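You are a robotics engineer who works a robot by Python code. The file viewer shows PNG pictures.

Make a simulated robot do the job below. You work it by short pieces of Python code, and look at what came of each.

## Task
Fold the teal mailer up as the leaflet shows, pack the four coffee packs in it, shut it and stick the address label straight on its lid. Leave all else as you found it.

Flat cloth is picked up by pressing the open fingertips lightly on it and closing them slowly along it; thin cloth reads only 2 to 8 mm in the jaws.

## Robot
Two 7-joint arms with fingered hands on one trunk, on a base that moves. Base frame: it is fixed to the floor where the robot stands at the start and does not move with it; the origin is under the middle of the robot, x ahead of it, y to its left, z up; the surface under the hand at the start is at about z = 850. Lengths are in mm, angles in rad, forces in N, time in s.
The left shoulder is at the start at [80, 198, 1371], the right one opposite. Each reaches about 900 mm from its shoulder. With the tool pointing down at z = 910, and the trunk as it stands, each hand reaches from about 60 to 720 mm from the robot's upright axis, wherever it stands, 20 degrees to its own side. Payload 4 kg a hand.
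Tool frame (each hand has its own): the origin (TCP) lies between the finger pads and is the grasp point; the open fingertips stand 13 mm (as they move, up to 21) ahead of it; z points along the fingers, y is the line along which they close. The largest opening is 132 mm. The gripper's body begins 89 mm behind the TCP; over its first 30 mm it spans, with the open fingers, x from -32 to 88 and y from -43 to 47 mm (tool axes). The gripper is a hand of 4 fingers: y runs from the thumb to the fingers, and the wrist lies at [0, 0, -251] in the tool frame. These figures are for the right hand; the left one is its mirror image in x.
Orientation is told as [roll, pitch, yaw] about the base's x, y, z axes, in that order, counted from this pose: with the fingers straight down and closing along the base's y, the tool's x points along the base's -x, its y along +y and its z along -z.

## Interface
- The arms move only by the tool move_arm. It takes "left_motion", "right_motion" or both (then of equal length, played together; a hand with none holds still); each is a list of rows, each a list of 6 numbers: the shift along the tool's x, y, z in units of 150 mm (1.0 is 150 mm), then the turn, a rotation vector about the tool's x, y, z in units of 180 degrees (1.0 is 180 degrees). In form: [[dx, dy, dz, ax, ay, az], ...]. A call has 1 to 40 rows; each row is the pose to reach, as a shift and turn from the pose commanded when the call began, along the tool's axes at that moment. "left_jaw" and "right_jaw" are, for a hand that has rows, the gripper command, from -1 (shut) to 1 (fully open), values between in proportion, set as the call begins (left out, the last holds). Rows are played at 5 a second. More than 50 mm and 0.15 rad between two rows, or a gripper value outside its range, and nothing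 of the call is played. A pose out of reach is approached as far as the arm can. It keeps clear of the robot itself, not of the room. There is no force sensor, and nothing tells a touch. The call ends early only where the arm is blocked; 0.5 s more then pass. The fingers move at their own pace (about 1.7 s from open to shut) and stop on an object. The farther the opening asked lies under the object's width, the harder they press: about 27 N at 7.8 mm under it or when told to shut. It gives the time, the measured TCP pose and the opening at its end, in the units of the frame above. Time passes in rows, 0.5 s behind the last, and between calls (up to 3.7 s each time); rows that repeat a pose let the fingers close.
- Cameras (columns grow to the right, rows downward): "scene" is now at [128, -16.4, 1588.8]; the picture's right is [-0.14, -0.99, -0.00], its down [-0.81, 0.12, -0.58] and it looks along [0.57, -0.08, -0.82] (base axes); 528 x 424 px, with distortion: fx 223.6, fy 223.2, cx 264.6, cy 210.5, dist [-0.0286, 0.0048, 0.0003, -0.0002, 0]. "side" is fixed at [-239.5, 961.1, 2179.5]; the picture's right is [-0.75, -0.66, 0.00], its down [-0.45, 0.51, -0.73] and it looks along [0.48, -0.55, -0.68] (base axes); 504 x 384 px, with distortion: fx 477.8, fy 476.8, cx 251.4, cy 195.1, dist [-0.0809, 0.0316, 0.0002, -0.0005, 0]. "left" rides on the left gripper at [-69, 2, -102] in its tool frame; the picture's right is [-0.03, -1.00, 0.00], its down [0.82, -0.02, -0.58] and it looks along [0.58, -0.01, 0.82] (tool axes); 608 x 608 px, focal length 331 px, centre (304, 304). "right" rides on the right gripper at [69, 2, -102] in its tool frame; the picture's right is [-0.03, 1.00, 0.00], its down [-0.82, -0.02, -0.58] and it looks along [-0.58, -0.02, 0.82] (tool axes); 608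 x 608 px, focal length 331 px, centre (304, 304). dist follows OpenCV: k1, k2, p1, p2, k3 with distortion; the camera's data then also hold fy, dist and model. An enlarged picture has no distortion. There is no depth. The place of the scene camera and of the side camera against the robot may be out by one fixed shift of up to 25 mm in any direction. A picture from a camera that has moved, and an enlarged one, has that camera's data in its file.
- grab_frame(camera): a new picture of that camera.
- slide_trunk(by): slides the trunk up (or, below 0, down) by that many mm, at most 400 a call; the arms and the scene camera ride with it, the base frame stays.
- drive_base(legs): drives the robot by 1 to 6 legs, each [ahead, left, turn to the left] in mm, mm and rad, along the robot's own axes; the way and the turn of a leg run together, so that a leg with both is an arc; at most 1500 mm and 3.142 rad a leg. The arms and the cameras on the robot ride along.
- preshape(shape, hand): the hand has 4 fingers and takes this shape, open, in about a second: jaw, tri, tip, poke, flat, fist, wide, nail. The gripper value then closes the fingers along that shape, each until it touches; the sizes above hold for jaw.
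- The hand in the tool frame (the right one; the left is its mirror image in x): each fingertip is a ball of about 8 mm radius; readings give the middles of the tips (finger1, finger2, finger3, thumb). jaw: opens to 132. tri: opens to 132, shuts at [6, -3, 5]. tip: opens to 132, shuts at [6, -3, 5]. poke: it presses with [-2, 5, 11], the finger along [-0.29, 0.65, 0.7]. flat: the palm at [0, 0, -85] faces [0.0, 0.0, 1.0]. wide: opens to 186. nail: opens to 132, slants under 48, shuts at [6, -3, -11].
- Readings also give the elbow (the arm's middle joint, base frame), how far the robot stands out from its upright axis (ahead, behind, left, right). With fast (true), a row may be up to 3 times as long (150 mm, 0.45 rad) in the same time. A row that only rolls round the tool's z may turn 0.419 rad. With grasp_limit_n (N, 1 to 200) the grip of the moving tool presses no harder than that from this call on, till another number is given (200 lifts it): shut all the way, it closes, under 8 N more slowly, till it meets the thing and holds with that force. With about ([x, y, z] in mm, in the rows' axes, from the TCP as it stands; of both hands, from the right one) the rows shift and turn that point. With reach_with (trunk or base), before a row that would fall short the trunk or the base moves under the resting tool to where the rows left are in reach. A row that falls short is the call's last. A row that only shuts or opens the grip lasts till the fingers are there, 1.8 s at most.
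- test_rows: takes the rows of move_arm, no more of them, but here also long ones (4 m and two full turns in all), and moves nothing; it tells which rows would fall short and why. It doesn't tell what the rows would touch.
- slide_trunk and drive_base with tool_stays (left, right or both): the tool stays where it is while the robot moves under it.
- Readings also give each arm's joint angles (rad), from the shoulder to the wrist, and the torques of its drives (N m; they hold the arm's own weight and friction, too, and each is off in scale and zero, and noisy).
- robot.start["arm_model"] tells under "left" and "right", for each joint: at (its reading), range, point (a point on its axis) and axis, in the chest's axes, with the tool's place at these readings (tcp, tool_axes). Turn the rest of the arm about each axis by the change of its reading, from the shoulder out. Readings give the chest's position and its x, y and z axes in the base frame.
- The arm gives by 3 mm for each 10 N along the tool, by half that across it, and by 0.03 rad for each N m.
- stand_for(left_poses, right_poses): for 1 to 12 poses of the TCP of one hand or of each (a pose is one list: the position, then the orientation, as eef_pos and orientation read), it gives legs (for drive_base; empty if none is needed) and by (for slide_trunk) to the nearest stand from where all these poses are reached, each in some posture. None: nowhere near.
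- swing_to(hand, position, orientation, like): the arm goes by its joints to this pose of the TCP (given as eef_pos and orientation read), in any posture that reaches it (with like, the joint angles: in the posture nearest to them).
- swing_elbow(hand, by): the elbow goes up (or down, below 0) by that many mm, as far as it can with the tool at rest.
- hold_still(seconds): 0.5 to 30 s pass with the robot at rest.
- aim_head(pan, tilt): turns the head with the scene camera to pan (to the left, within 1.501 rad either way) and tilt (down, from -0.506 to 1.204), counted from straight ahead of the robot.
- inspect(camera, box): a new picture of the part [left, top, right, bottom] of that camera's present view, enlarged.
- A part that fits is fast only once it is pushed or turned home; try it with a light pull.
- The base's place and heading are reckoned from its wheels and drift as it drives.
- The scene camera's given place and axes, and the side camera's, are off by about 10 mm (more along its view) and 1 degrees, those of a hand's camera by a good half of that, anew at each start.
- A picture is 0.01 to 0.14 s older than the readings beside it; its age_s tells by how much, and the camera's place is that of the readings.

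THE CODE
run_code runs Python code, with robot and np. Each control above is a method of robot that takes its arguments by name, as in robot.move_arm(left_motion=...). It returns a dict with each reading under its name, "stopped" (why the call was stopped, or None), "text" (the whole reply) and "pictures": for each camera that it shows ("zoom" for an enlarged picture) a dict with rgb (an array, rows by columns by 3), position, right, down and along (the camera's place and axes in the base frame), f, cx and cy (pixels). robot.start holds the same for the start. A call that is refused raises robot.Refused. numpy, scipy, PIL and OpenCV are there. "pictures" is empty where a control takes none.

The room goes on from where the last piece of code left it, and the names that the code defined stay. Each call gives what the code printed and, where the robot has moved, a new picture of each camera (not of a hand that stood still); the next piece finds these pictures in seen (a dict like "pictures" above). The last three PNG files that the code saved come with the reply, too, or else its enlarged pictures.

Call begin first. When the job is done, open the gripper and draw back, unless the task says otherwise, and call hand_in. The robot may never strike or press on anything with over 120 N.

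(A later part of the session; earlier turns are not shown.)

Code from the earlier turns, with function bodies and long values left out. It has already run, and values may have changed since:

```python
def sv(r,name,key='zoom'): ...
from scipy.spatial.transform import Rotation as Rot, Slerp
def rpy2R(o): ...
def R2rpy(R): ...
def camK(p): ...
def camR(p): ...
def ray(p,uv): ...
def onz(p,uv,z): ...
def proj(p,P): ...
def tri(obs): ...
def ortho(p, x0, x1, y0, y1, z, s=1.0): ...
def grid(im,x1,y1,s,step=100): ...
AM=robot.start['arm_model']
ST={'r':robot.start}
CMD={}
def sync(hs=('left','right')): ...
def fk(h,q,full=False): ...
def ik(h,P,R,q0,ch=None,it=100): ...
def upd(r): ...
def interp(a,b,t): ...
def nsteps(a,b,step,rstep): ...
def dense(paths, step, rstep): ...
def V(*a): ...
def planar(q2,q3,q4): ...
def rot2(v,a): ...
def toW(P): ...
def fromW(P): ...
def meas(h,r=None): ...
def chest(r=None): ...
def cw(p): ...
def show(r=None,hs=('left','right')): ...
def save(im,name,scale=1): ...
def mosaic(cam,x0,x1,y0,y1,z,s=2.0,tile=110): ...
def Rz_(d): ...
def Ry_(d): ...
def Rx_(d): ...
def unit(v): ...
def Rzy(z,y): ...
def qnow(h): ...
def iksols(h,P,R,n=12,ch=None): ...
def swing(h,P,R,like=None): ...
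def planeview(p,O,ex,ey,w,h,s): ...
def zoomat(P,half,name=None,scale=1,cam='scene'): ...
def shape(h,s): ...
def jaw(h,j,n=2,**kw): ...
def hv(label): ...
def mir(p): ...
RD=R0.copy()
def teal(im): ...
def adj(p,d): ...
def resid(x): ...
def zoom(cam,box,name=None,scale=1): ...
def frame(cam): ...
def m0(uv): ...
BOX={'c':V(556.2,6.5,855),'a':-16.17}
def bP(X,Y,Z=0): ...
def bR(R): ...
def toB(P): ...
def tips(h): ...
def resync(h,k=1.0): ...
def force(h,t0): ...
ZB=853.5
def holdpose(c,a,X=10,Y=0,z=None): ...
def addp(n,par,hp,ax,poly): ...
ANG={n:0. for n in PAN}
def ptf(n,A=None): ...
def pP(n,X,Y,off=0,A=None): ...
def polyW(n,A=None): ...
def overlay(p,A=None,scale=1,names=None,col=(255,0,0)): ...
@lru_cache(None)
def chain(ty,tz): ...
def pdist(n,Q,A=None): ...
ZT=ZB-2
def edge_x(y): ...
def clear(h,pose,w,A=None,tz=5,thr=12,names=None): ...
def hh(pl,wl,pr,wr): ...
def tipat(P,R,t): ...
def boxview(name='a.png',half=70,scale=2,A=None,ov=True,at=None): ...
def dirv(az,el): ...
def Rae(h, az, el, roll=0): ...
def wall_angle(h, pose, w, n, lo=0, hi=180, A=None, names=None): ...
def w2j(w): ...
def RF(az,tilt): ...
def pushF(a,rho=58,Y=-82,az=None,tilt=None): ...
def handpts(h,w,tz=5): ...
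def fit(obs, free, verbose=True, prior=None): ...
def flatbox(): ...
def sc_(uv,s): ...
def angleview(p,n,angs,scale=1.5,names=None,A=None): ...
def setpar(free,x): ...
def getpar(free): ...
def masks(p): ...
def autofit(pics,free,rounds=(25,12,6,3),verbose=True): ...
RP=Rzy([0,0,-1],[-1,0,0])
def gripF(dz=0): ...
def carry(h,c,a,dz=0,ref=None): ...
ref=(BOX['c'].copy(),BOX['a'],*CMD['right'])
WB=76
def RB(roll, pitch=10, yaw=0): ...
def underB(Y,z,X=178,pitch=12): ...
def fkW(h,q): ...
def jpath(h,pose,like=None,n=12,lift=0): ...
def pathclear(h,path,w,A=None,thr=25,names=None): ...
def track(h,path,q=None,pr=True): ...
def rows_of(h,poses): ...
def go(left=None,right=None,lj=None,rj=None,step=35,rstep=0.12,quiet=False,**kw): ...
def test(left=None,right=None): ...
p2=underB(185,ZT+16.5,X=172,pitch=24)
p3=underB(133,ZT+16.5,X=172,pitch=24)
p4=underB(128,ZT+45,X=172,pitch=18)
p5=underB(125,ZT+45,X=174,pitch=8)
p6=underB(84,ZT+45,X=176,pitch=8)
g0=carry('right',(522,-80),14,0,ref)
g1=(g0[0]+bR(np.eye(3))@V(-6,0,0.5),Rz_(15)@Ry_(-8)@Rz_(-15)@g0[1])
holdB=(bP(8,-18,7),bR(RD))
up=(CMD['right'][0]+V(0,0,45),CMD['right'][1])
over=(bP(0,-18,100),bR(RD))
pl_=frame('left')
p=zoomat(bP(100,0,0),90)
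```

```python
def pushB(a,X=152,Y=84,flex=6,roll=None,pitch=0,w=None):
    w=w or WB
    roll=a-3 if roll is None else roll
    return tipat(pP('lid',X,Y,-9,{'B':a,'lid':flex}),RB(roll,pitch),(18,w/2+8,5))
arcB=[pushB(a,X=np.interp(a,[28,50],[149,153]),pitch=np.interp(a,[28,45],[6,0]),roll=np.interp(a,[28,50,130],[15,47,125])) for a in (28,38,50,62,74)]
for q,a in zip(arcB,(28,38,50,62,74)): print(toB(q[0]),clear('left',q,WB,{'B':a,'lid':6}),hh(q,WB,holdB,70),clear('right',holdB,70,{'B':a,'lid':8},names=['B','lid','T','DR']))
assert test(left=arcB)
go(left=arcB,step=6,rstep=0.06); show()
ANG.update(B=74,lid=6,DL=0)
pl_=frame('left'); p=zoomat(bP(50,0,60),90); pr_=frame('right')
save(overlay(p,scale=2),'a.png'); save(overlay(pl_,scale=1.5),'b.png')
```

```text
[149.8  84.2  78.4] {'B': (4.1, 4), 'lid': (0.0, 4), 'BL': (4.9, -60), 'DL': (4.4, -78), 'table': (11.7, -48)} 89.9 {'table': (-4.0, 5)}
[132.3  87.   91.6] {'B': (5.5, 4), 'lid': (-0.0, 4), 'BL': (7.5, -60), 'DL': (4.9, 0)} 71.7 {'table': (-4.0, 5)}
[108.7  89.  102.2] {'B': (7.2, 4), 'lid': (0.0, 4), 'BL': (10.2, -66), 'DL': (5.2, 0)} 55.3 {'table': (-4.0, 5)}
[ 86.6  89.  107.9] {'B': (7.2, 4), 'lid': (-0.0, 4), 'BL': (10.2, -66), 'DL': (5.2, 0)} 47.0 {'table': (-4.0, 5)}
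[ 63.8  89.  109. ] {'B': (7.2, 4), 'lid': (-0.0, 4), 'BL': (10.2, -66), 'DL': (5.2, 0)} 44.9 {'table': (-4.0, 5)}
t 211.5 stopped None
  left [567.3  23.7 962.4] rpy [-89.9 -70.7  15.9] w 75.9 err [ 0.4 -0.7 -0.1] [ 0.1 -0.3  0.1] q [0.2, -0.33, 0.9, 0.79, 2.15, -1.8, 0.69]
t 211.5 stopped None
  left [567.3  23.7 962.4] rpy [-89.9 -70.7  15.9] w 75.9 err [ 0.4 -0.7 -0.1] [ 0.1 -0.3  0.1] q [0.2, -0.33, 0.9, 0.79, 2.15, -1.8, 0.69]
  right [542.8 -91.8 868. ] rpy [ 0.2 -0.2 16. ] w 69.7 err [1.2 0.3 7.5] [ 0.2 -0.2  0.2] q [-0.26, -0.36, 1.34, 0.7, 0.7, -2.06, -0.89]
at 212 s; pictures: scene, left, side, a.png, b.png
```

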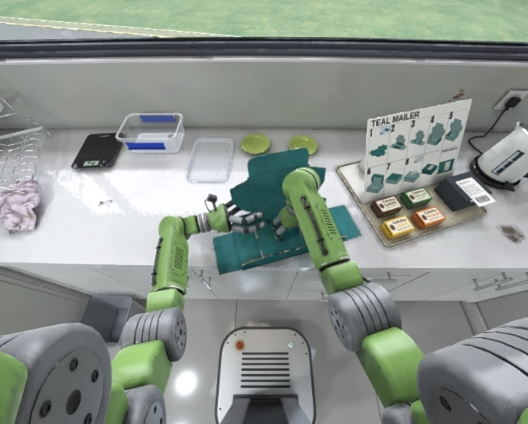

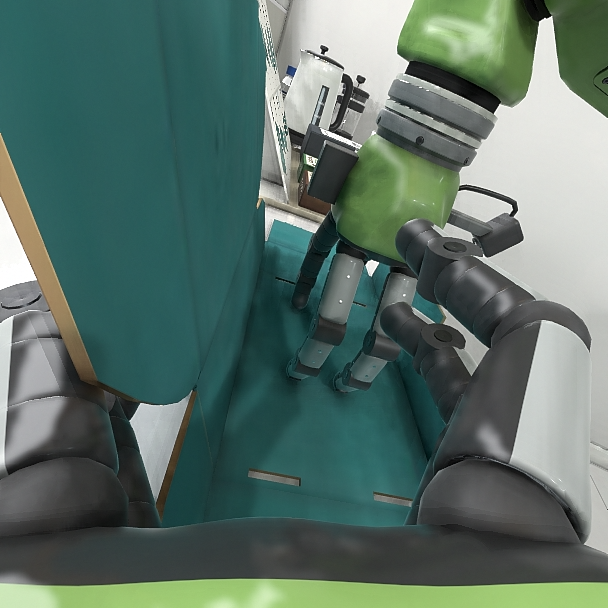

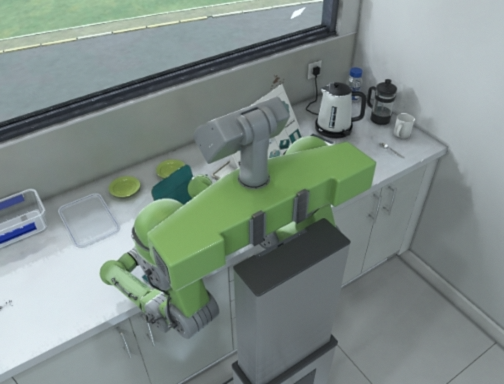

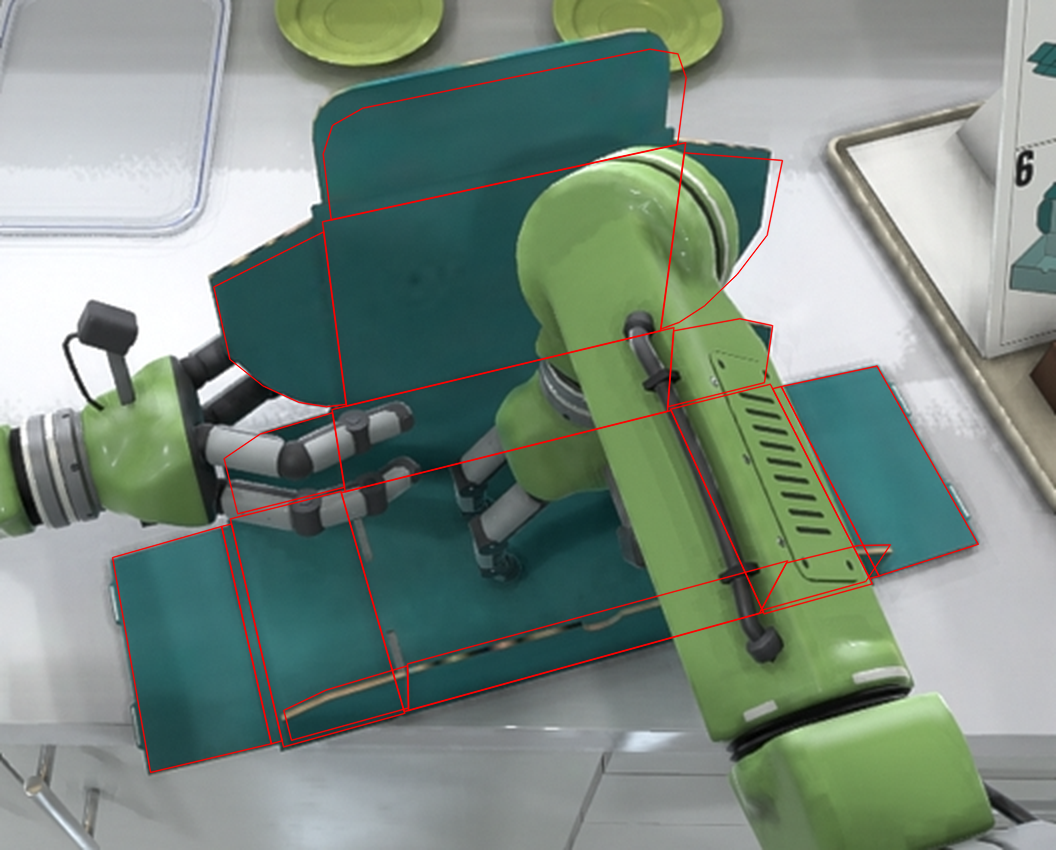

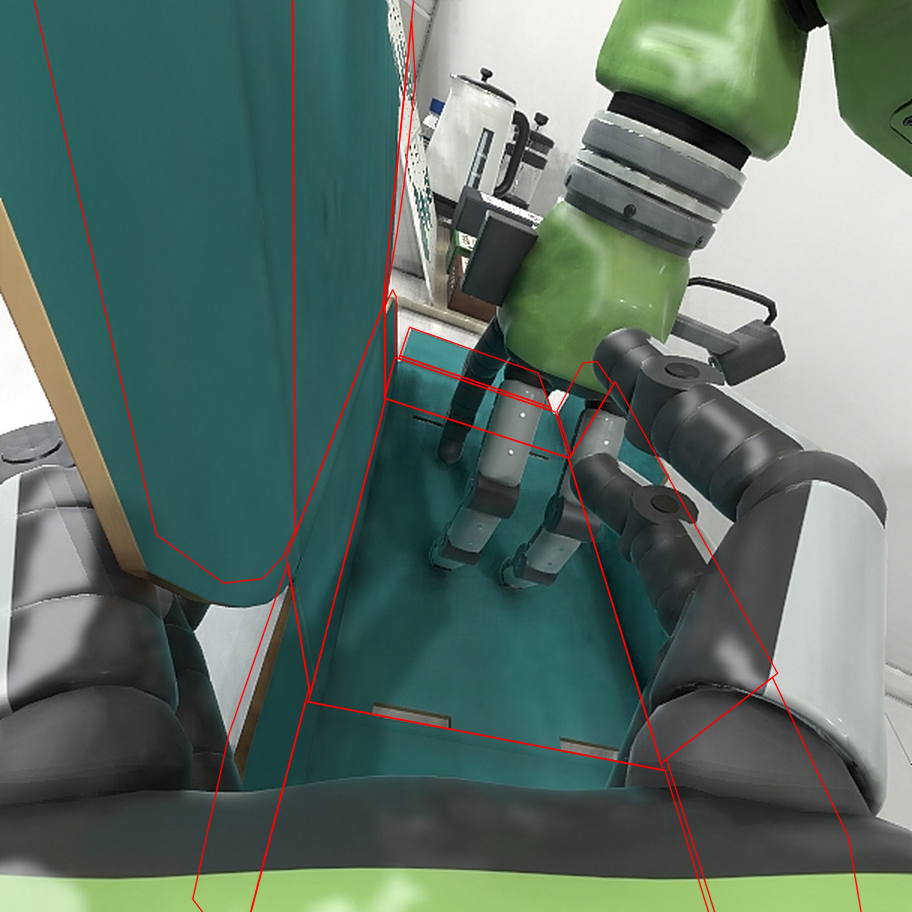

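```python
WB2=50
go(left=[pushB(60,X=156),pushB(45,X=158,flex=0),pushB(36,X=160,flex=0)],step=10,rstep=0.1,quiet=True)
ANG.update(B=42,lid=0)
holdS=(bP(-3,-223,6.5),bR(RP))
path=[(CMD['right'][0]+V(0,0,85),CMD['right'][1]),(bP(-3,-130,100),bR(Rz_(45)@RD)),(bP(-3,-223,95),bR(RP)),(bP(-3,-223,30),bR(RP))]
print(pathclear('right',path,86,thr=15)); assert test(right=path+[holdS])
go(right=path[:3],quiet=True); jaw('right',w2j(86)); resync('right',0.8)
go(right=path[3],step=15,quiet=True); go(right=holdS,step=5)
angs=(45,60,75,90,105,120,132)
arcB2=[pushB(a,X=np.interp(a,[45,110],[160,168]),flex=5,w=WB2,roll=np.interp(a,[40,90,132],[36,84,110])) for a in angs]
for q,a in zip(arcB2,angs): print(toB(q[0]),clear('left',q,WB2,{'B':a,'lid':5}),clear('right',holdS,86,{'B':a,'lid':8},names=['B','lid','T','DR','BR','FR']))
print(test(left=arcB2))
pl_=frame('left'); p=zoomat(bP(50,0,60),90); autofit([p],['x','y','a','B']); save(overlay(p,scale=2),'a.png')
```

```text
{'base': (1.7, 4), 'table': (3.7, 4)}
t 222.1 stopped None
  right [ 591.8 -293.5  867.2] rpy [ -0.1   0.4 105.8] w 82.3 err [3.6 0.4 7.2] [-0.4 -0.2 -0.1] q [0.21, -0.02, 0.86, 0.94, 0.78, -2.22, -2.84]
[131.6  89.   94.1] {'lid': (-0.0, 4), 'DL': (6.1, 1)} {'table': (-4.5, 4)}
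[106.   89.  108.4] {'lid': (0.0, 4), 'DL': (6.1, 1)} {'table': (-4.5, 4)}
[ 77.1  89.  115.8] {'lid': (0.0, 4), 'DL': (6.1, 1)} {'table': (-4.5, 4)}
[ 46.8  89.  115.6] {'lid': (0.0, 4), 'DL': (6.1, 1)} {'table': (-4.5, 4)}
[ 18.2  89.  110.5] {'lid': (0.0, 4), 'DL': (6.0, 1)} {'table': (-4.5, 4)}
[-8.4 89.  97.2] {'F': (6.6, -21), 'lid': (0.0, 4), 'FL': (0.3, -45), 'DL': (5.9, 1)} {'table': (-4.5, 4)}
[-26.7  89.   81.6] {'F': (-7.0, -15), 'lid': (-0.0, 4), 'FL': (-11.2, -51), 'DL': (5.8, 1)} {'table': (-4.5, 4)}
True
{'x': 527.8, 'y': -78.4, 'a': 16.4, 'B': 37.1} n 301 med 0.6
at 222 s; pictures: scene, right, left, side, a.png
```

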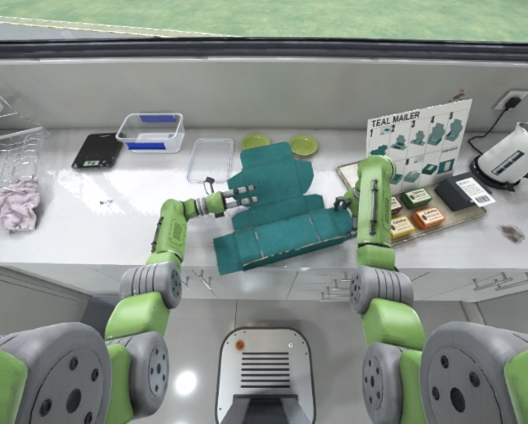

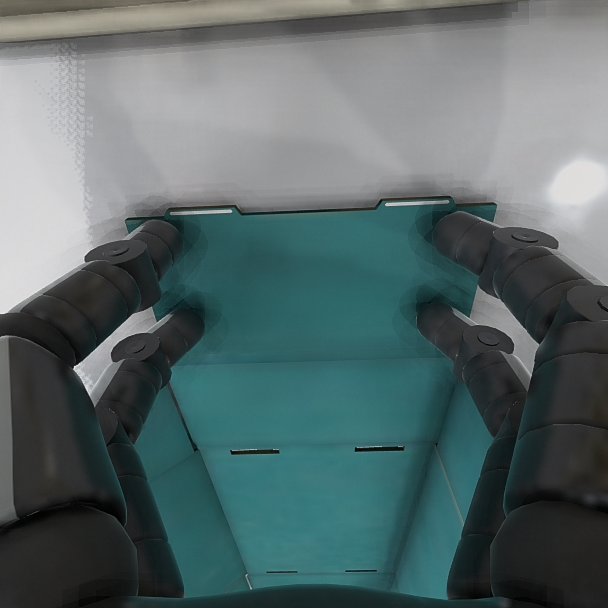

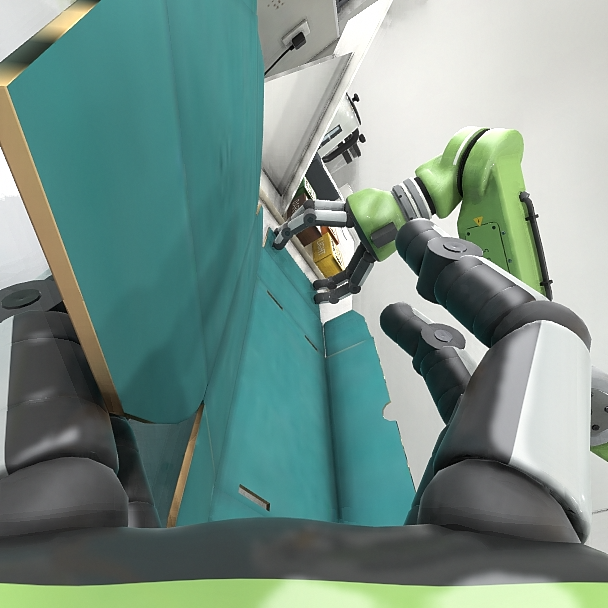

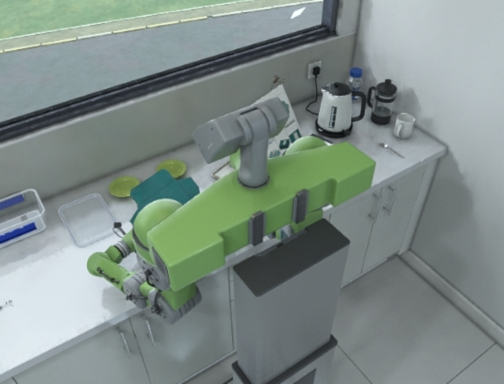

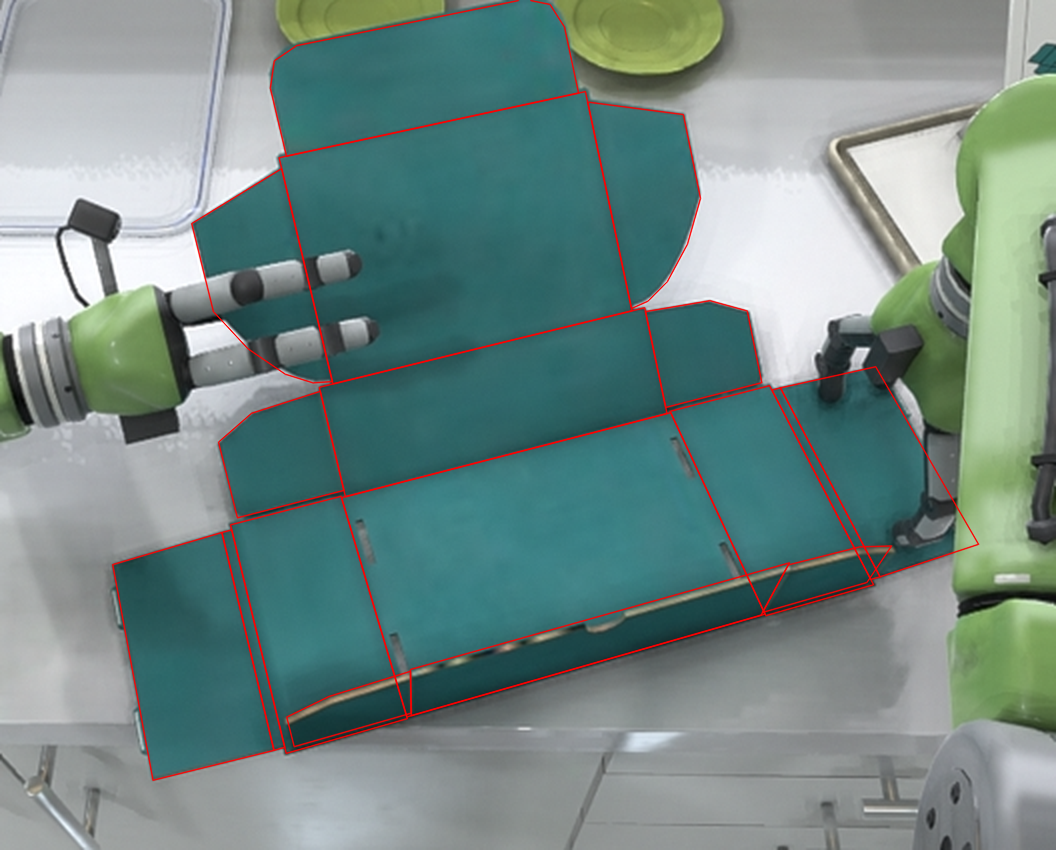

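```python
angs=(30,45,60,75,90,105,116,126)
arcB2=[pushB(a,X=np.interp(a,[30,75],[200,226]),Y=85,flex=np.interp(a,[30,60],[0,8]),w=WB2,roll=np.interp(a,[30,90,132],[30,88,112])) for a in angs]
for q,a in zip(arcB2,angs): print(toB(q[0]),clear('left',q,WB2,{'B':a,'lid':8}),hh(q,WB2,holdS,86))
assert test(left=arcB2)
go(left=arcB2[0],lj=w2j(WB2),step=10,quiet=True)
go(left=arcB2[1:],step=8,rstep=0.06); show()
ANG.update(B=126,lid=8)
pl_=frame('left'); p=zoomat(bP(0,0,60),90); pr_=frame('right')
save(overlay(p,scale=2),'a.png'); save(overlay(pr_,scale=1.5),'b.png')
```

```text
[186.3  90.   93.3] {'lid': (8.3, 4), 'DL': (11.8, 4)} 284.1
[161.3  90.  129.9] {'lid': (4.8, 4), 'DL': (8.9, -77)} 269.0
[123.7  90.  159.5] {'lid': (0.0, 4), 'DL': (4.8, -71)} 254.8
[ 81.7  90.  176.6] {'lid': (0.0, 4), 'DL': (4.8, -71)} 245.2
[ 35.5  90.  173.6] {'lid': (0.0, 4), 'DL': (4.8, -71)} 240.2
[ -7.1  90.  162.4] {'lid': (-0.0, 4), 'DL': (4.6, -71)} 241.6
[-36.1  90.  147.5] {'lid': (-0.0, 4), 'DL': (4.4, -71)} 239.9
[-59.9  90.  129.4] {'lid': (-0.0, 4), 'DL': (4.2, -71)} 241.4
t 230.7 stopped stopped in row 33 (left hand): the arm was blocked; the commanded pose is now the measured one
  left [ 494.1    1.2 1014.4] rpy [  91.   -82.4 -164.4] w 49.8 err [49.3 10.3 31.5] [-3.3 10.5  0.2] q [0.17, -0.69, 0.98, 1.24, 2.12, -1.75, 0.36]
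Traceback (most recent call last):
  File "code50", line 7, in <module>
    go(left=arcB2[1:],step=8,rstep=0.06); show()
    ~~^^^^^^^^^^^^^^^^^^^^^^^^^^^^^^^^^^
  File "code44", line 33, in go
    raise RuntimeError('STOPPED %s %s'%(r['stopped'],short))
RuntimeError: STOPPED stopped in row 33 (left hand): the arm was blocked; the commanded pose is now the measured one []
at 231 s; pictures: scene, left, side
```

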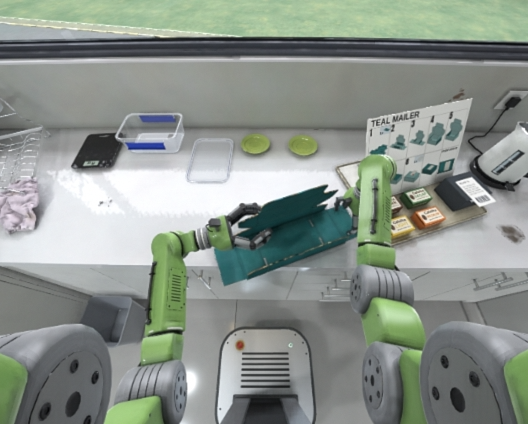

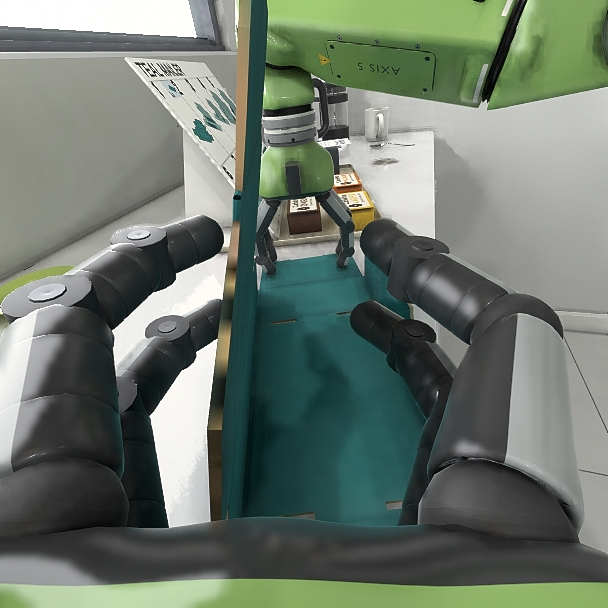

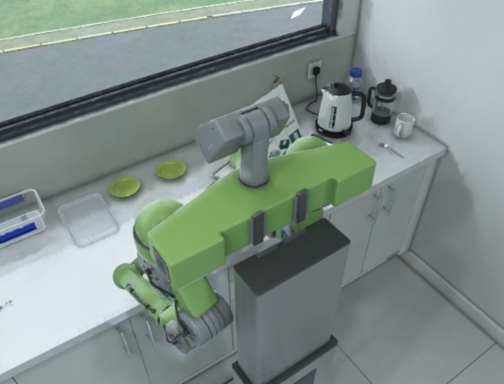

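```python
print(ST['r']['text'])
ANG.update(B=95,lid=5)
pl_=frame('left'); p=zoomat(bP(0,0,60),90); pr_=frame('right')
save(overlay(p,scale=2),'a.png'); save(overlay(pr_,scale=1.5),'b.png')
```

```text
t: 230.7
left_eef_pos: [648.2, 279.1, 1014.4]
left_orientation: [1.589, -1.438, -3.13]
left_grip_width: 49.8
left_shape: jaw
left_fingertips: [[-17.7, 33.3, 4.9], [18.7, 32.8, 5.2], [17.4, -32.6, 5.5], [-19.3, -32.0, 4.8]]
left_joint angles: [0.173, -0.693, 0.981, 1.241, 2.121, -1.754, 0.363]
left_joint torques: [0.32, 2.61, 11.31, 5.38, 0.65, 0.26, -0.08]
left_elbow: [334.4, 557.8, 1063.9]
right_eef_pos: [666.3, -33.2, 867.9]
right_orientation: [-0.001, 0.004, 1.59]
right_grip_width: 86.3
right_shape: jaw
right_fingertips: [[18.5, 51.6, 6.3], [-17.7, 49.2, 6.3], [-17.3, -49.6, 5.9], [19.3, -52.0, 4.5]]
right_joint angles: [0.213, -0.019, 0.867, 0.935, 0.792, -2.229, -2.838]
right_joint torques: [1.58, 9.79, 9.77, 5.8, -0.25, -0.31, -0.05]
right_elbow: [390.8, 107.1, 1091.6]
left joints allow a turn about the tool's z of: [3.491, 0.0]
trunk travel left (down, up): [-753.0, 87.0]
robot x, y, heading: [233.1, 382.1, -0.261]
stands out: [604.0, 275.0, 302.0, 388.0]
chest position: [235.8, 383.5, 1343.3]
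chest axes: [[0.967, -0.2546, -0.0019], [0.2546, 0.967, 0.0002], [0.0018, -0.0007, 1.0]]
head pan, tilt: [-0.002, 1.002]
stopped in row 33 (left hand): the arm was blocked; the commanded pose is now the measured one
at 231 s; pictures: a.png, b.png
```

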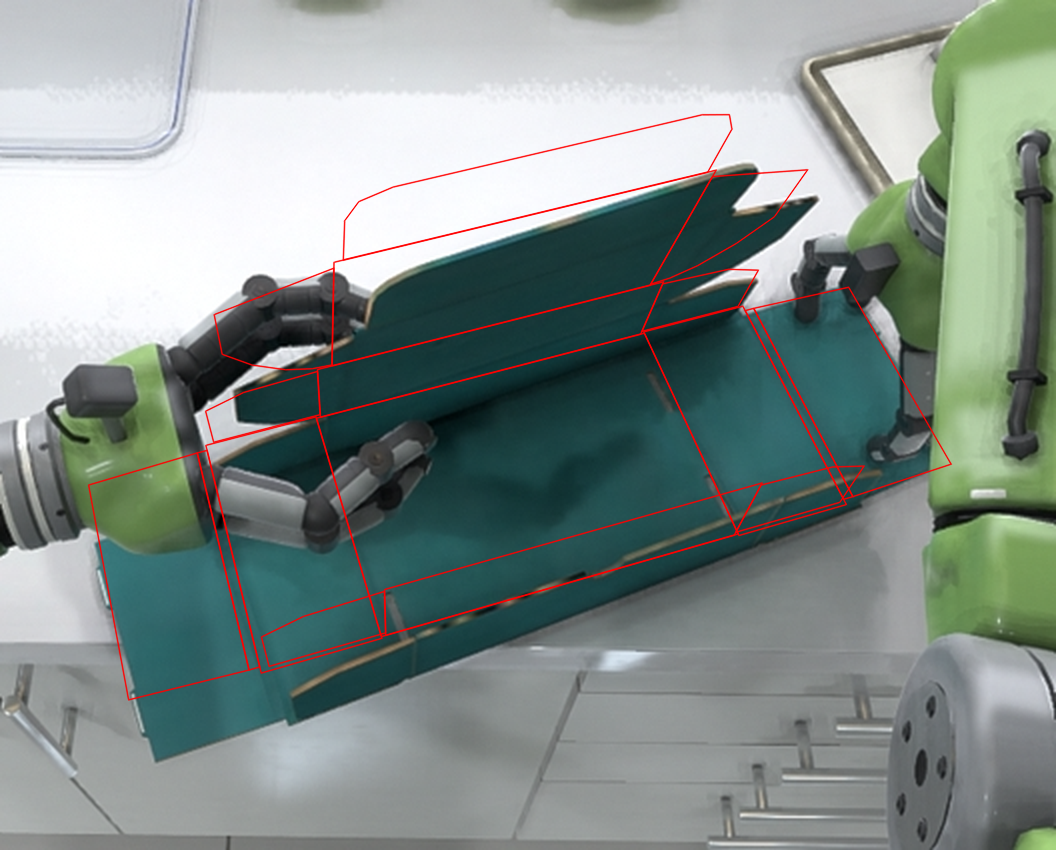

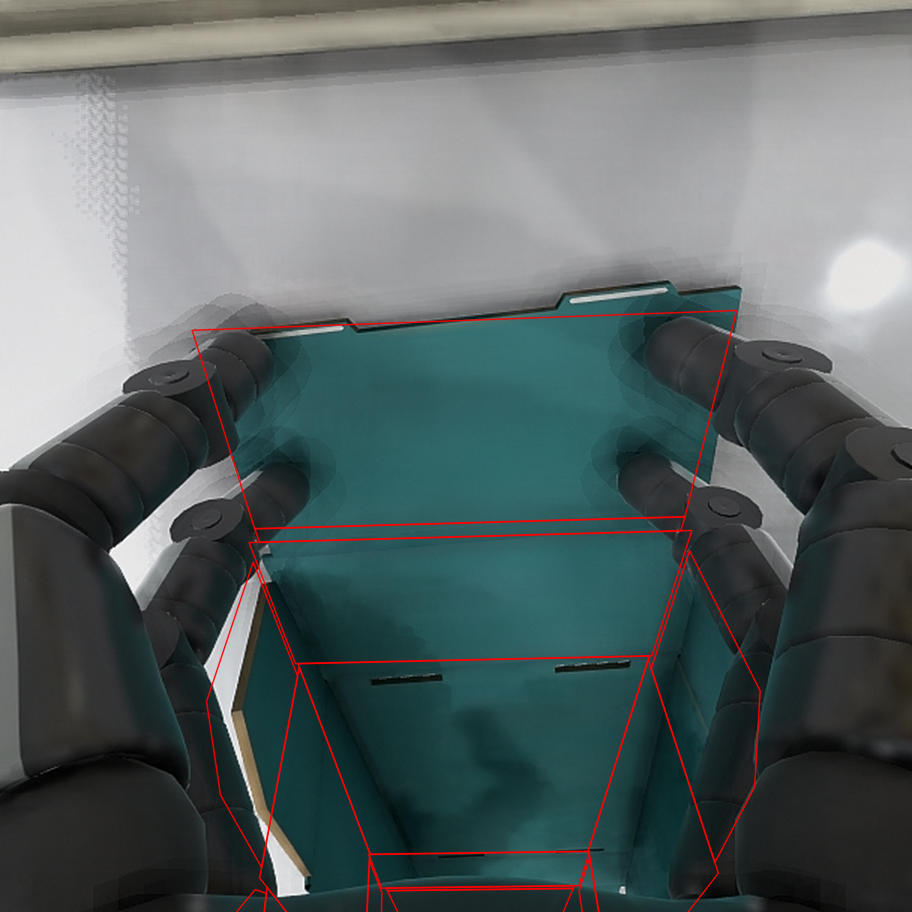

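```python
fit([(p,sc_((155,760),2),'IL',-66,248,0),(p,sc_((817,199),2),'DR',251,-155.5,0),(p,sc_((235,393),2),'DL',251,155.5,0),(p,sc_((412,637),2),'F',-139.5,105,0),(p,sc_((415,675),2),'F',-71,105,0),(p,sc_((293,693),2),'FL',-122,171,0),(p,sc_((660,392),2),'base',37.5,-101.5,1),(p,sc_((753,281),2),'BR',122,-171,0),(pr_,sc_((406,680),1.5),'base',37.5,-101.5,1),(pr_,sc_((592,666),1.5),'base',-37.5,-101.5,1),(pr_,sc_((233,711),1.5),'BR',122,-171,0)],['x','y','a','B','lid','F','z','tx'])
r=upd(robot.drive_base(legs=[[-60,0,0]],tool_stays='both')); show(); print(r['robot x, y, heading'],chest()[0])
```

```text
{'x': 510.9, 'y': -84.7, 'a': 21.1, 'B': 96.9, 'lid': 8.7, 'F': 89.1, 'z': 854.9, 'tx': 0.1} res [-0.4  2.   1.5  0.2 -1.  -0.5  1.3 -0.4 -1.9  0.2 -1.1  0.2 -0.5 -0.1  1.8 -1.5 -0.3 -1.3 -1.  -0.6  0.4  0.6]
t 233.3 stopped None
  left [ 492.4    2.2 1013.4] rpy [  91.3  -82.4 -164.6] w 50.1 err [-1.7  1.  -1. ] [-0.   0.   0.1] q [0.14, -0.47, 0.93, 1.08, 2.1, -1.72, 0.36]
  right [ 590.7 -293.9  867.4] rpy [ -0.1   0.2 106. ] w 85.8 err [ 2.5 -0.   7.4] [-0.2 -0.2  0.1] q [0.19, 0.26, 0.69, 0.75, 0.72, -2.1, -2.89]
[177.9, 395.5, -0.257] [  10.5   -4.9 1344.1]
at 233 s; pictures: scene, side
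```

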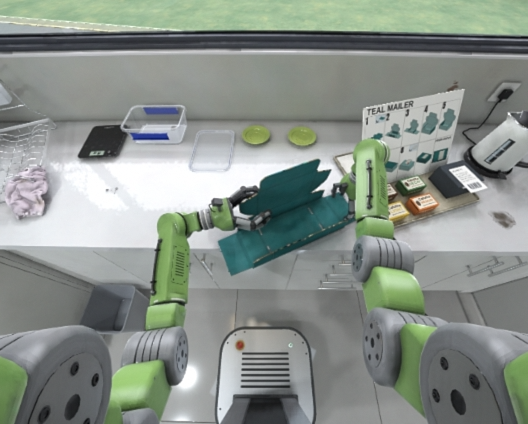

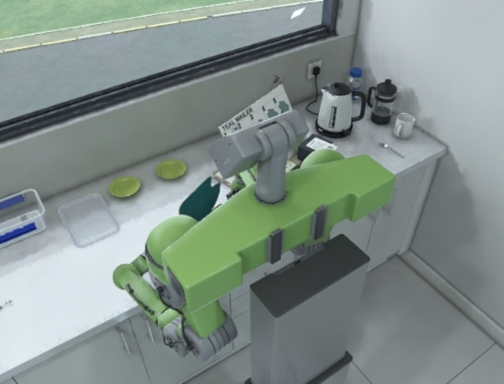

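```python
flatbox()
def ik3(h,P,R,q0):
    # like ik, but joint 3 is slow to move
    c,C=chest(); Pc=C.T@(np.array(P)-c); Rc=C.T@R; rg=np.array(AM[h]['range']); q=np.array(q0,float); Wt=V(1,1,0.45,1,1,1,1)
    for k in range(60):
        p,r,pts,axs=fk(h,q,True); e=np.r_[(Pc-p)/300,Rot.from_matrix(Rc@r.T).as_rotvec()]
        if np.linalg.norm(e)<1e-3: break
        J=np.r_[np.cross(axs,p-pts).T/300,axs.T]*Wt
        for _ in range(3):
            dq=Wt*(J.T@np.linalg.solve(J@J.T+0.002*np.eye(6),e)); bad=((q<=rg[:,0]+0.031)&(dq<0))|((q>=rg[:,1]-0.031)&(dq>0))
            if not bad.any(): break
            J[:,bad]=0
        m=np.abs(dq).max(); dq*=min(1,0.3/m); q=np.clip(q+dq,rg[:,0]+0.03,rg[:,1]-0.03)
    return q,np.linalg.norm(e)
def body(h,path):
    # worst nearness of the upper arm to the trunk: >0 is risky
    path=[path] if isinstance(path,tuple) else path
    q=qnow(h); prev=CMD[h]; worst=(-9,None)
    for w in path:
        n=max(1,int(np.ceil(nsteps(prev,w,50,0.3))))
        for k in range(n):
            q,e=ik3(h,*interp(prev,w,(k+1)/n),q)
            risk=-q[1]-np.interp(q[0],[-0.4,-0.1,0.1,0.5],[1.0,0.72,0.58,0.52])
            if risk>worst[0]: worst=(round(float(risk),2),np.round(q,2).tolist())
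        prev=w
    return worst
angs=(97,105,114,122,130)
arcB3=[pushB(a,X=226,Y=85,flex=8,w=WB2,roll=np.interp(a,[97,132],[97,114]),pitch=np.interp(a,[97,110],[-8,-22])) for a in angs]
for q,a in zip(arcB3,angs): print(toB(q[0]),clear('left',q,WB2,{'B':a,'lid':8}),hh(q,WB2,holdS,86))
print(body('left',arcB3)); assert test(left=arcB3) and body('left',arcB3)[0]<0
go(right=(CMD['right'][0]+V(0,0,-3),CMD['right'][1]),quiet=True)
go(left=arcB3,step=6,rstep=0.05); show()
ANG.update(B=130,lid=8)
p=zoomat(bP(0,0,60),85); pr_=frame('right')
save(overlay(p,scale=2),'a.png'); save(overlay(pr_,scale=1.5),'b.png')
```

```text
[ 15.   94.5 166.8] {'lid': (-0.0, 4), 'DL': (5.6, 4)} 243.7
[ -5.3  99.2 160.3] {'lid': (0.0, 4), 'DL': (5.6, 4)} 240.6
[-27.5 102.  149.5] {'lid': (0.0, 4), 'DL': (5.6, 4)} 239.3
[-47.  102.  136.7] {'lid': (0.0, 4), 'DL': (5.6, 4)} 240.0
[-64.8 102.  121.4] {'lid': (0.0, 4), 'DL': (5.6, 4)} 242.5
(-0.08, [0.12, -0.5, 0.92, 1.11, 2.12, -2.07, 0.27])
t 238.2 stopped None
  left [412.1 -10.8 976.5] rpy [  68.5  -67.3 -159.2] w 50.0 err [-1.7  2.   1.6] [-0.3  0.2  0.2] q [0.13, -0.5, 0.92, 1.13, 2.13, -2.08, 0.28]
t 238.2 stopped None
  left [412.1 -10.8 976.5] rpy [  68.5  -67.3 -159.2] w 50.0 err [-1.7  2.   1.6] [-0.3  0.2  0.2] q [0.13, -0.5, 0.92, 1.13, 2.13, -2.08, 0.28]
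  right [ 593.1 -294.6  866.9] rpy [  0.    0.3 106.1] w 86.4 err [ 4.9 -0.7  9.9] [-0.3 -0.1  0.2] q [0.19, 0.28, 0.68, 0.74, 0.71, -2.1, -2.89]
at 238 s; pictures: scene, left, side, a.png, b.png
```

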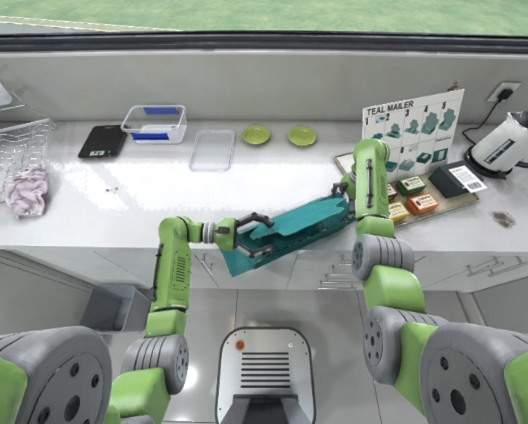

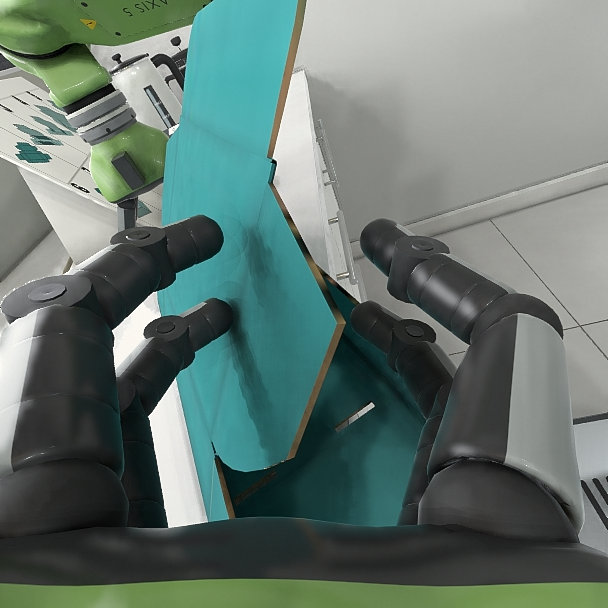

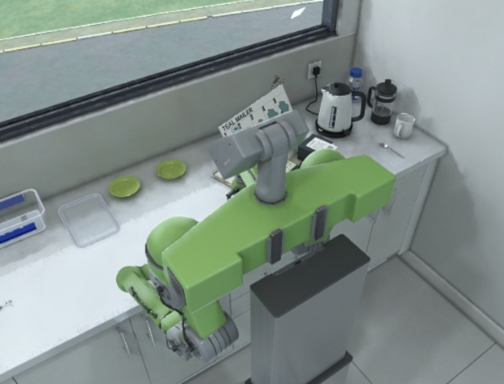

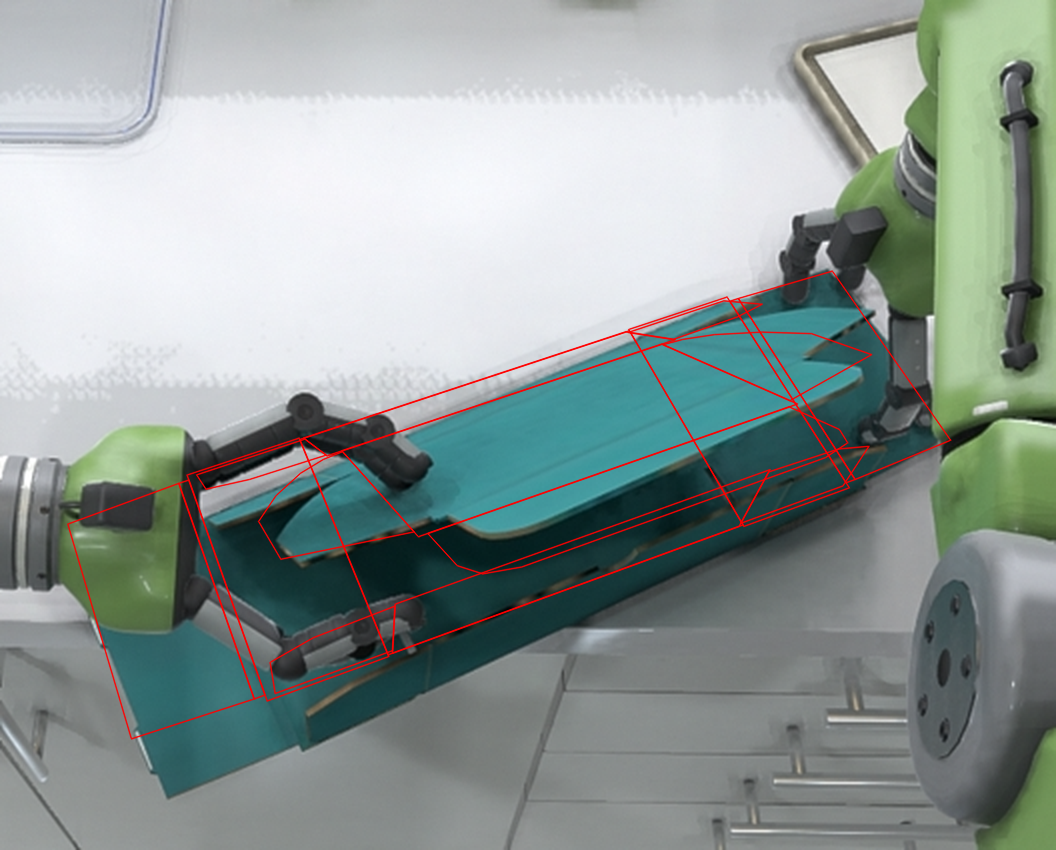

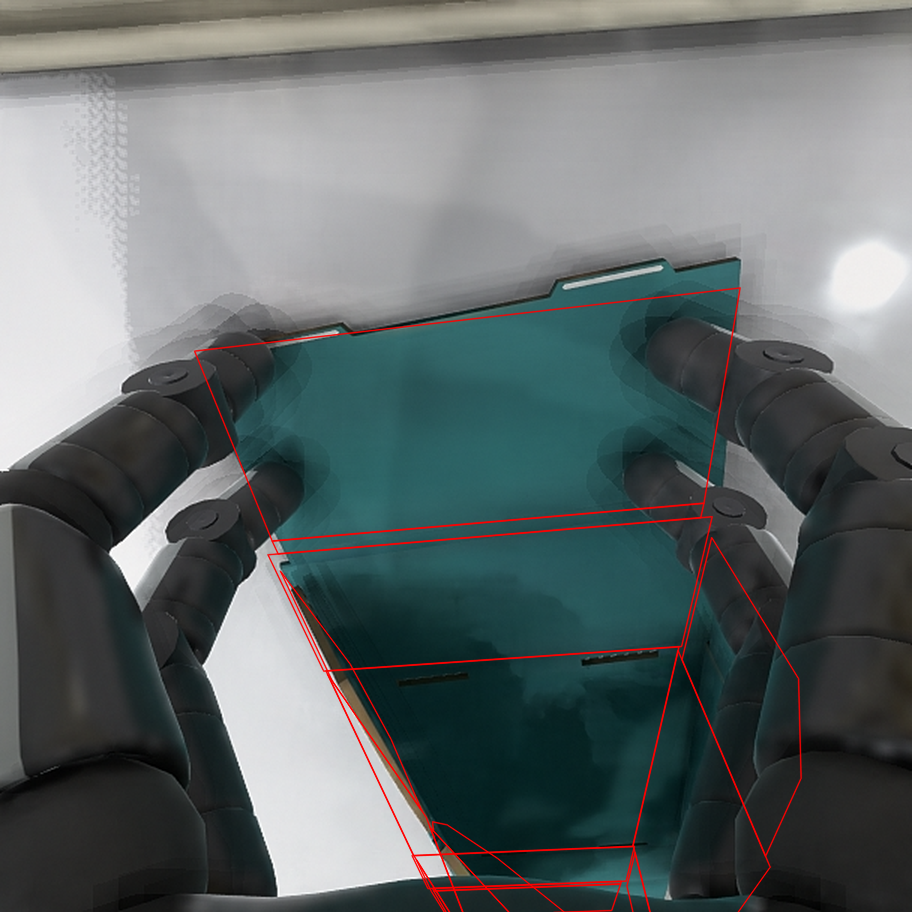

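```python
fit([(p,sc_((168,797),2),'IL',-66,248,0),(p,sc_((873,313),2),'DR',251,-155.5,0),(p,sc_((301,565),2),'DL',251,155.5,0),(p,sc_((428,645),2),'F',-139.5,105,0),(p,sc_((427,693),2),'F',-71,105,0),(p,sc_((307,714),2),'FL',-122,171,0),(p,sc_((214,525),2),'BL',122,171,0),(p,sc_((768,296),2),'BR',122,-171,0),(pr_,sc_((433,679),1.5),'base',37.5,-101.5,1),(pr_,sc_((620,657),1.5),'base',-37.5,-101.5,1),(pr_,sc_((739,260),1.5),'IR',-66,-248,0)],['x','y','a','B','lid','F'])
back=[pushB(a,X=226,Y=85,flex=np.interp(a,[85,120],[0,8]),w=WB2,roll=np.interp(a,[70,97,132],[72,97,114]),pitch=np.interp(a,[80,110],[-8,-22])) for a in (112,100,88,76)]
print(body('left',back)); assert test(left=back)
go(left=back,step=10,rstep=0.08)
ANG.update(B=82,lid=0)
p=zoomat(bP(20,0,80),85); autofit([p],['x','y','a','B','lid']); save(overlay(p,scale=2),'a.png')
```

```text
{'x': 494.7, 'y': -93.5, 'a': 25.5, 'B': 121.0, 'lid': 10.1, 'F': 89.3} res [-0.7  1.7  1.6  0.9 -0.7 -1.2  1.1 -0.2 -1.3 -0.8 -0.1 -0.4  2.  -0.5 -4.8  1.4  0.3 -1.9 -0.5 -1.3  0.5 -0.6]
(-0.09, [0.13, -0.48, 0.93, 1.15, 2.14, -2.0, 0.45])
t 241.9 stopped None
  left [ 531.    32.4 1024.4] rpy [-98.3 -77.6  25.6] w 50.0 err [-4.2  1.9 -0.8] [-0.  -0.1 -0.1] q [0.2, -0.32, 0.93, 0.92, 2.16, -1.78, 0.72]
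{'x': 494.2, 'y': -94.0, 'a': 26.0, 'B': 84.4, 'lid': -0.5} n 316 med 0.72
at 242 s; pictures: scene, left, side, a.png
```

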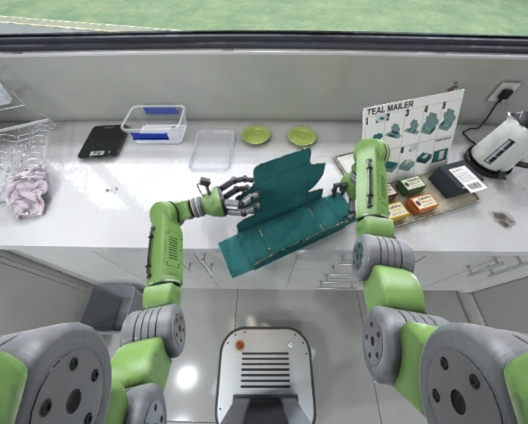

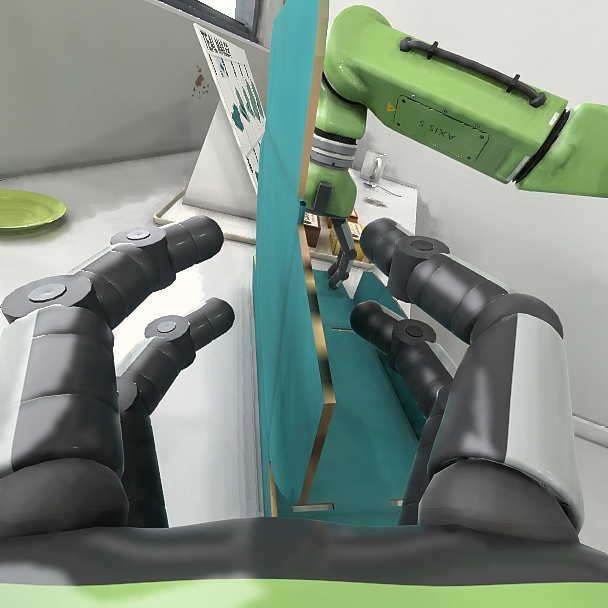

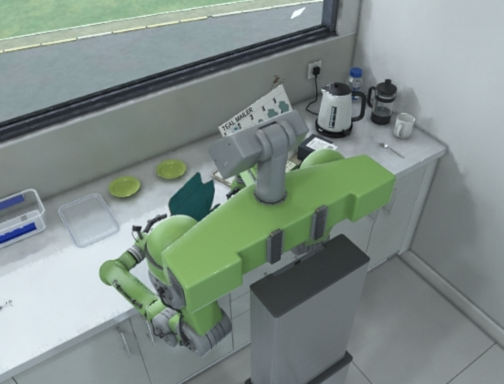

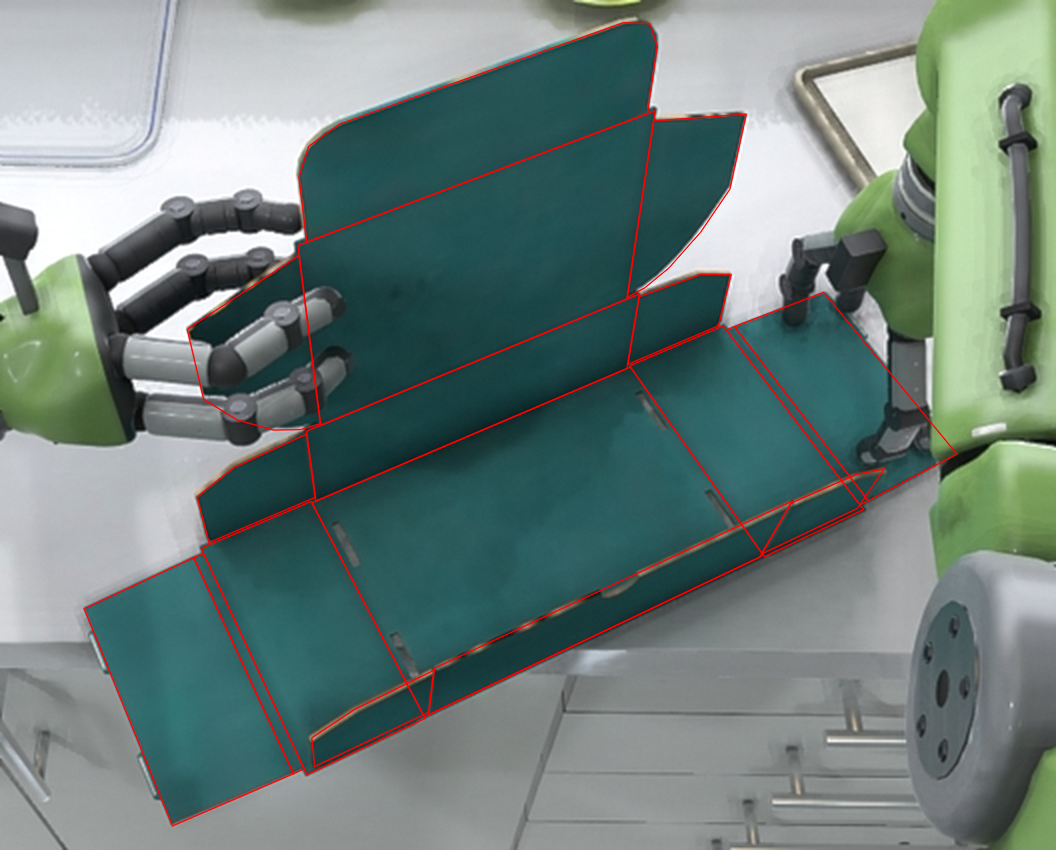

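```python
def pB3(a): return pushB(a,X=226,Y=85,flex=np.interp(a,[85,120],[0,10]),w=WB2,roll=np.interp(a,[70,97,132],[72,97,114]),pitch=np.interp(a,[80,110],[-8,-24]))
fw=[pB3(a) for a in (88,100,112,120,127)]; bk=[pB3(a) for a in (115,100,88,78)]
print(body('left',fw),[clear('left',fw[-1],WB2,{'B':127,'lid':10})]); assert test(left=fw) and body('left',fw)[0]<0
go(left=fw+[fw[-1]]+bk,step=12,rstep=0.1)
ANG.update(B=87,lid=0)
p=zoomat(bP(20,0,80),85); autofit([p],['x','y','a','B','lid']); save(overlay(p,scale=2),'a.png')
```

```text
(0.02, [0.08, -0.61, 0.93, 1.24, 2.05, -1.94, 0.27]) [{'lid': (-0.0, 4), 'DL': (5.6, 4)}]
Traceback (most recent call last):
  File "code55", line 4, in <module>
    print(body('left',fw),[clear('left',fw[-1],WB2,{'B':127,'lid':10})]); assert test(left=fw) and body('left',fw)[0]<0
                                                                                 ^^^^^^^^^^^^^^^^^^^^^^^^^^^^^^^^^^^^^^
AssertionError
at 242 s; pictures: scene, side
```

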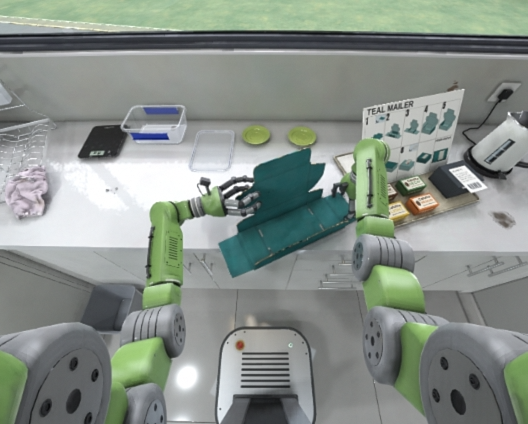

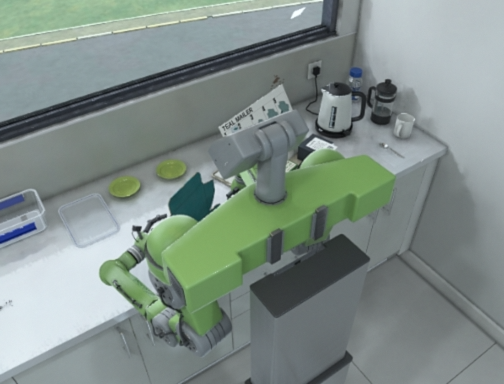

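```python
def pB3(a): return pushB(a,X=226,Y=85,flex=np.interp(a,[85,120],[0,10]),w=WB2,roll=np.interp(a,[70,97,132],[72,97,114]),pitch=np.interp(a,[80,110],[-10,-32]))
fw=[pB3(a) for a in (88,100,112,120,127)]; bk=[pB3(a) for a in (115,100,88,78)]
print(body('left',fw),[clear('left',fw[-1],WB2,{'B':127,'lid':10})]); assert test(left=fw) and body('left',fw)[0]<0
go(left=fw+[fw[-1]]+bk,step=12,rstep=0.1)
ANG.update(B=87,lid=0)
p=zoomat(bP(20,0,80),85); autofit([p],['x','y','a','B','lid']); save(overlay(p,scale=2),'a.png')
```

```text
(-0.1, [0.08, -0.5, 0.93, 1.16, 2.11, -2.14, 0.41]) [{'lid': (0.0, 4), 'DL': (5.6, 4)}]
t 249.0 stopped None
  left [ 525.    30.7 1026.2] rpy [-101.6  -79.6   27.5] w 50.1 err [-3.   1.8  0.5] [-0.2 -0.3 -0.2] q [0.21, -0.31, 0.91, 0.93, 2.18, -1.82, 0.71]
{'x': 491.3, 'y': -95.0, 'a': 26.7, 'B': 90.6, 'lid': 0.3} n 303 med 0.64
at 249 s; pictures: scene, left, side, a.png
```

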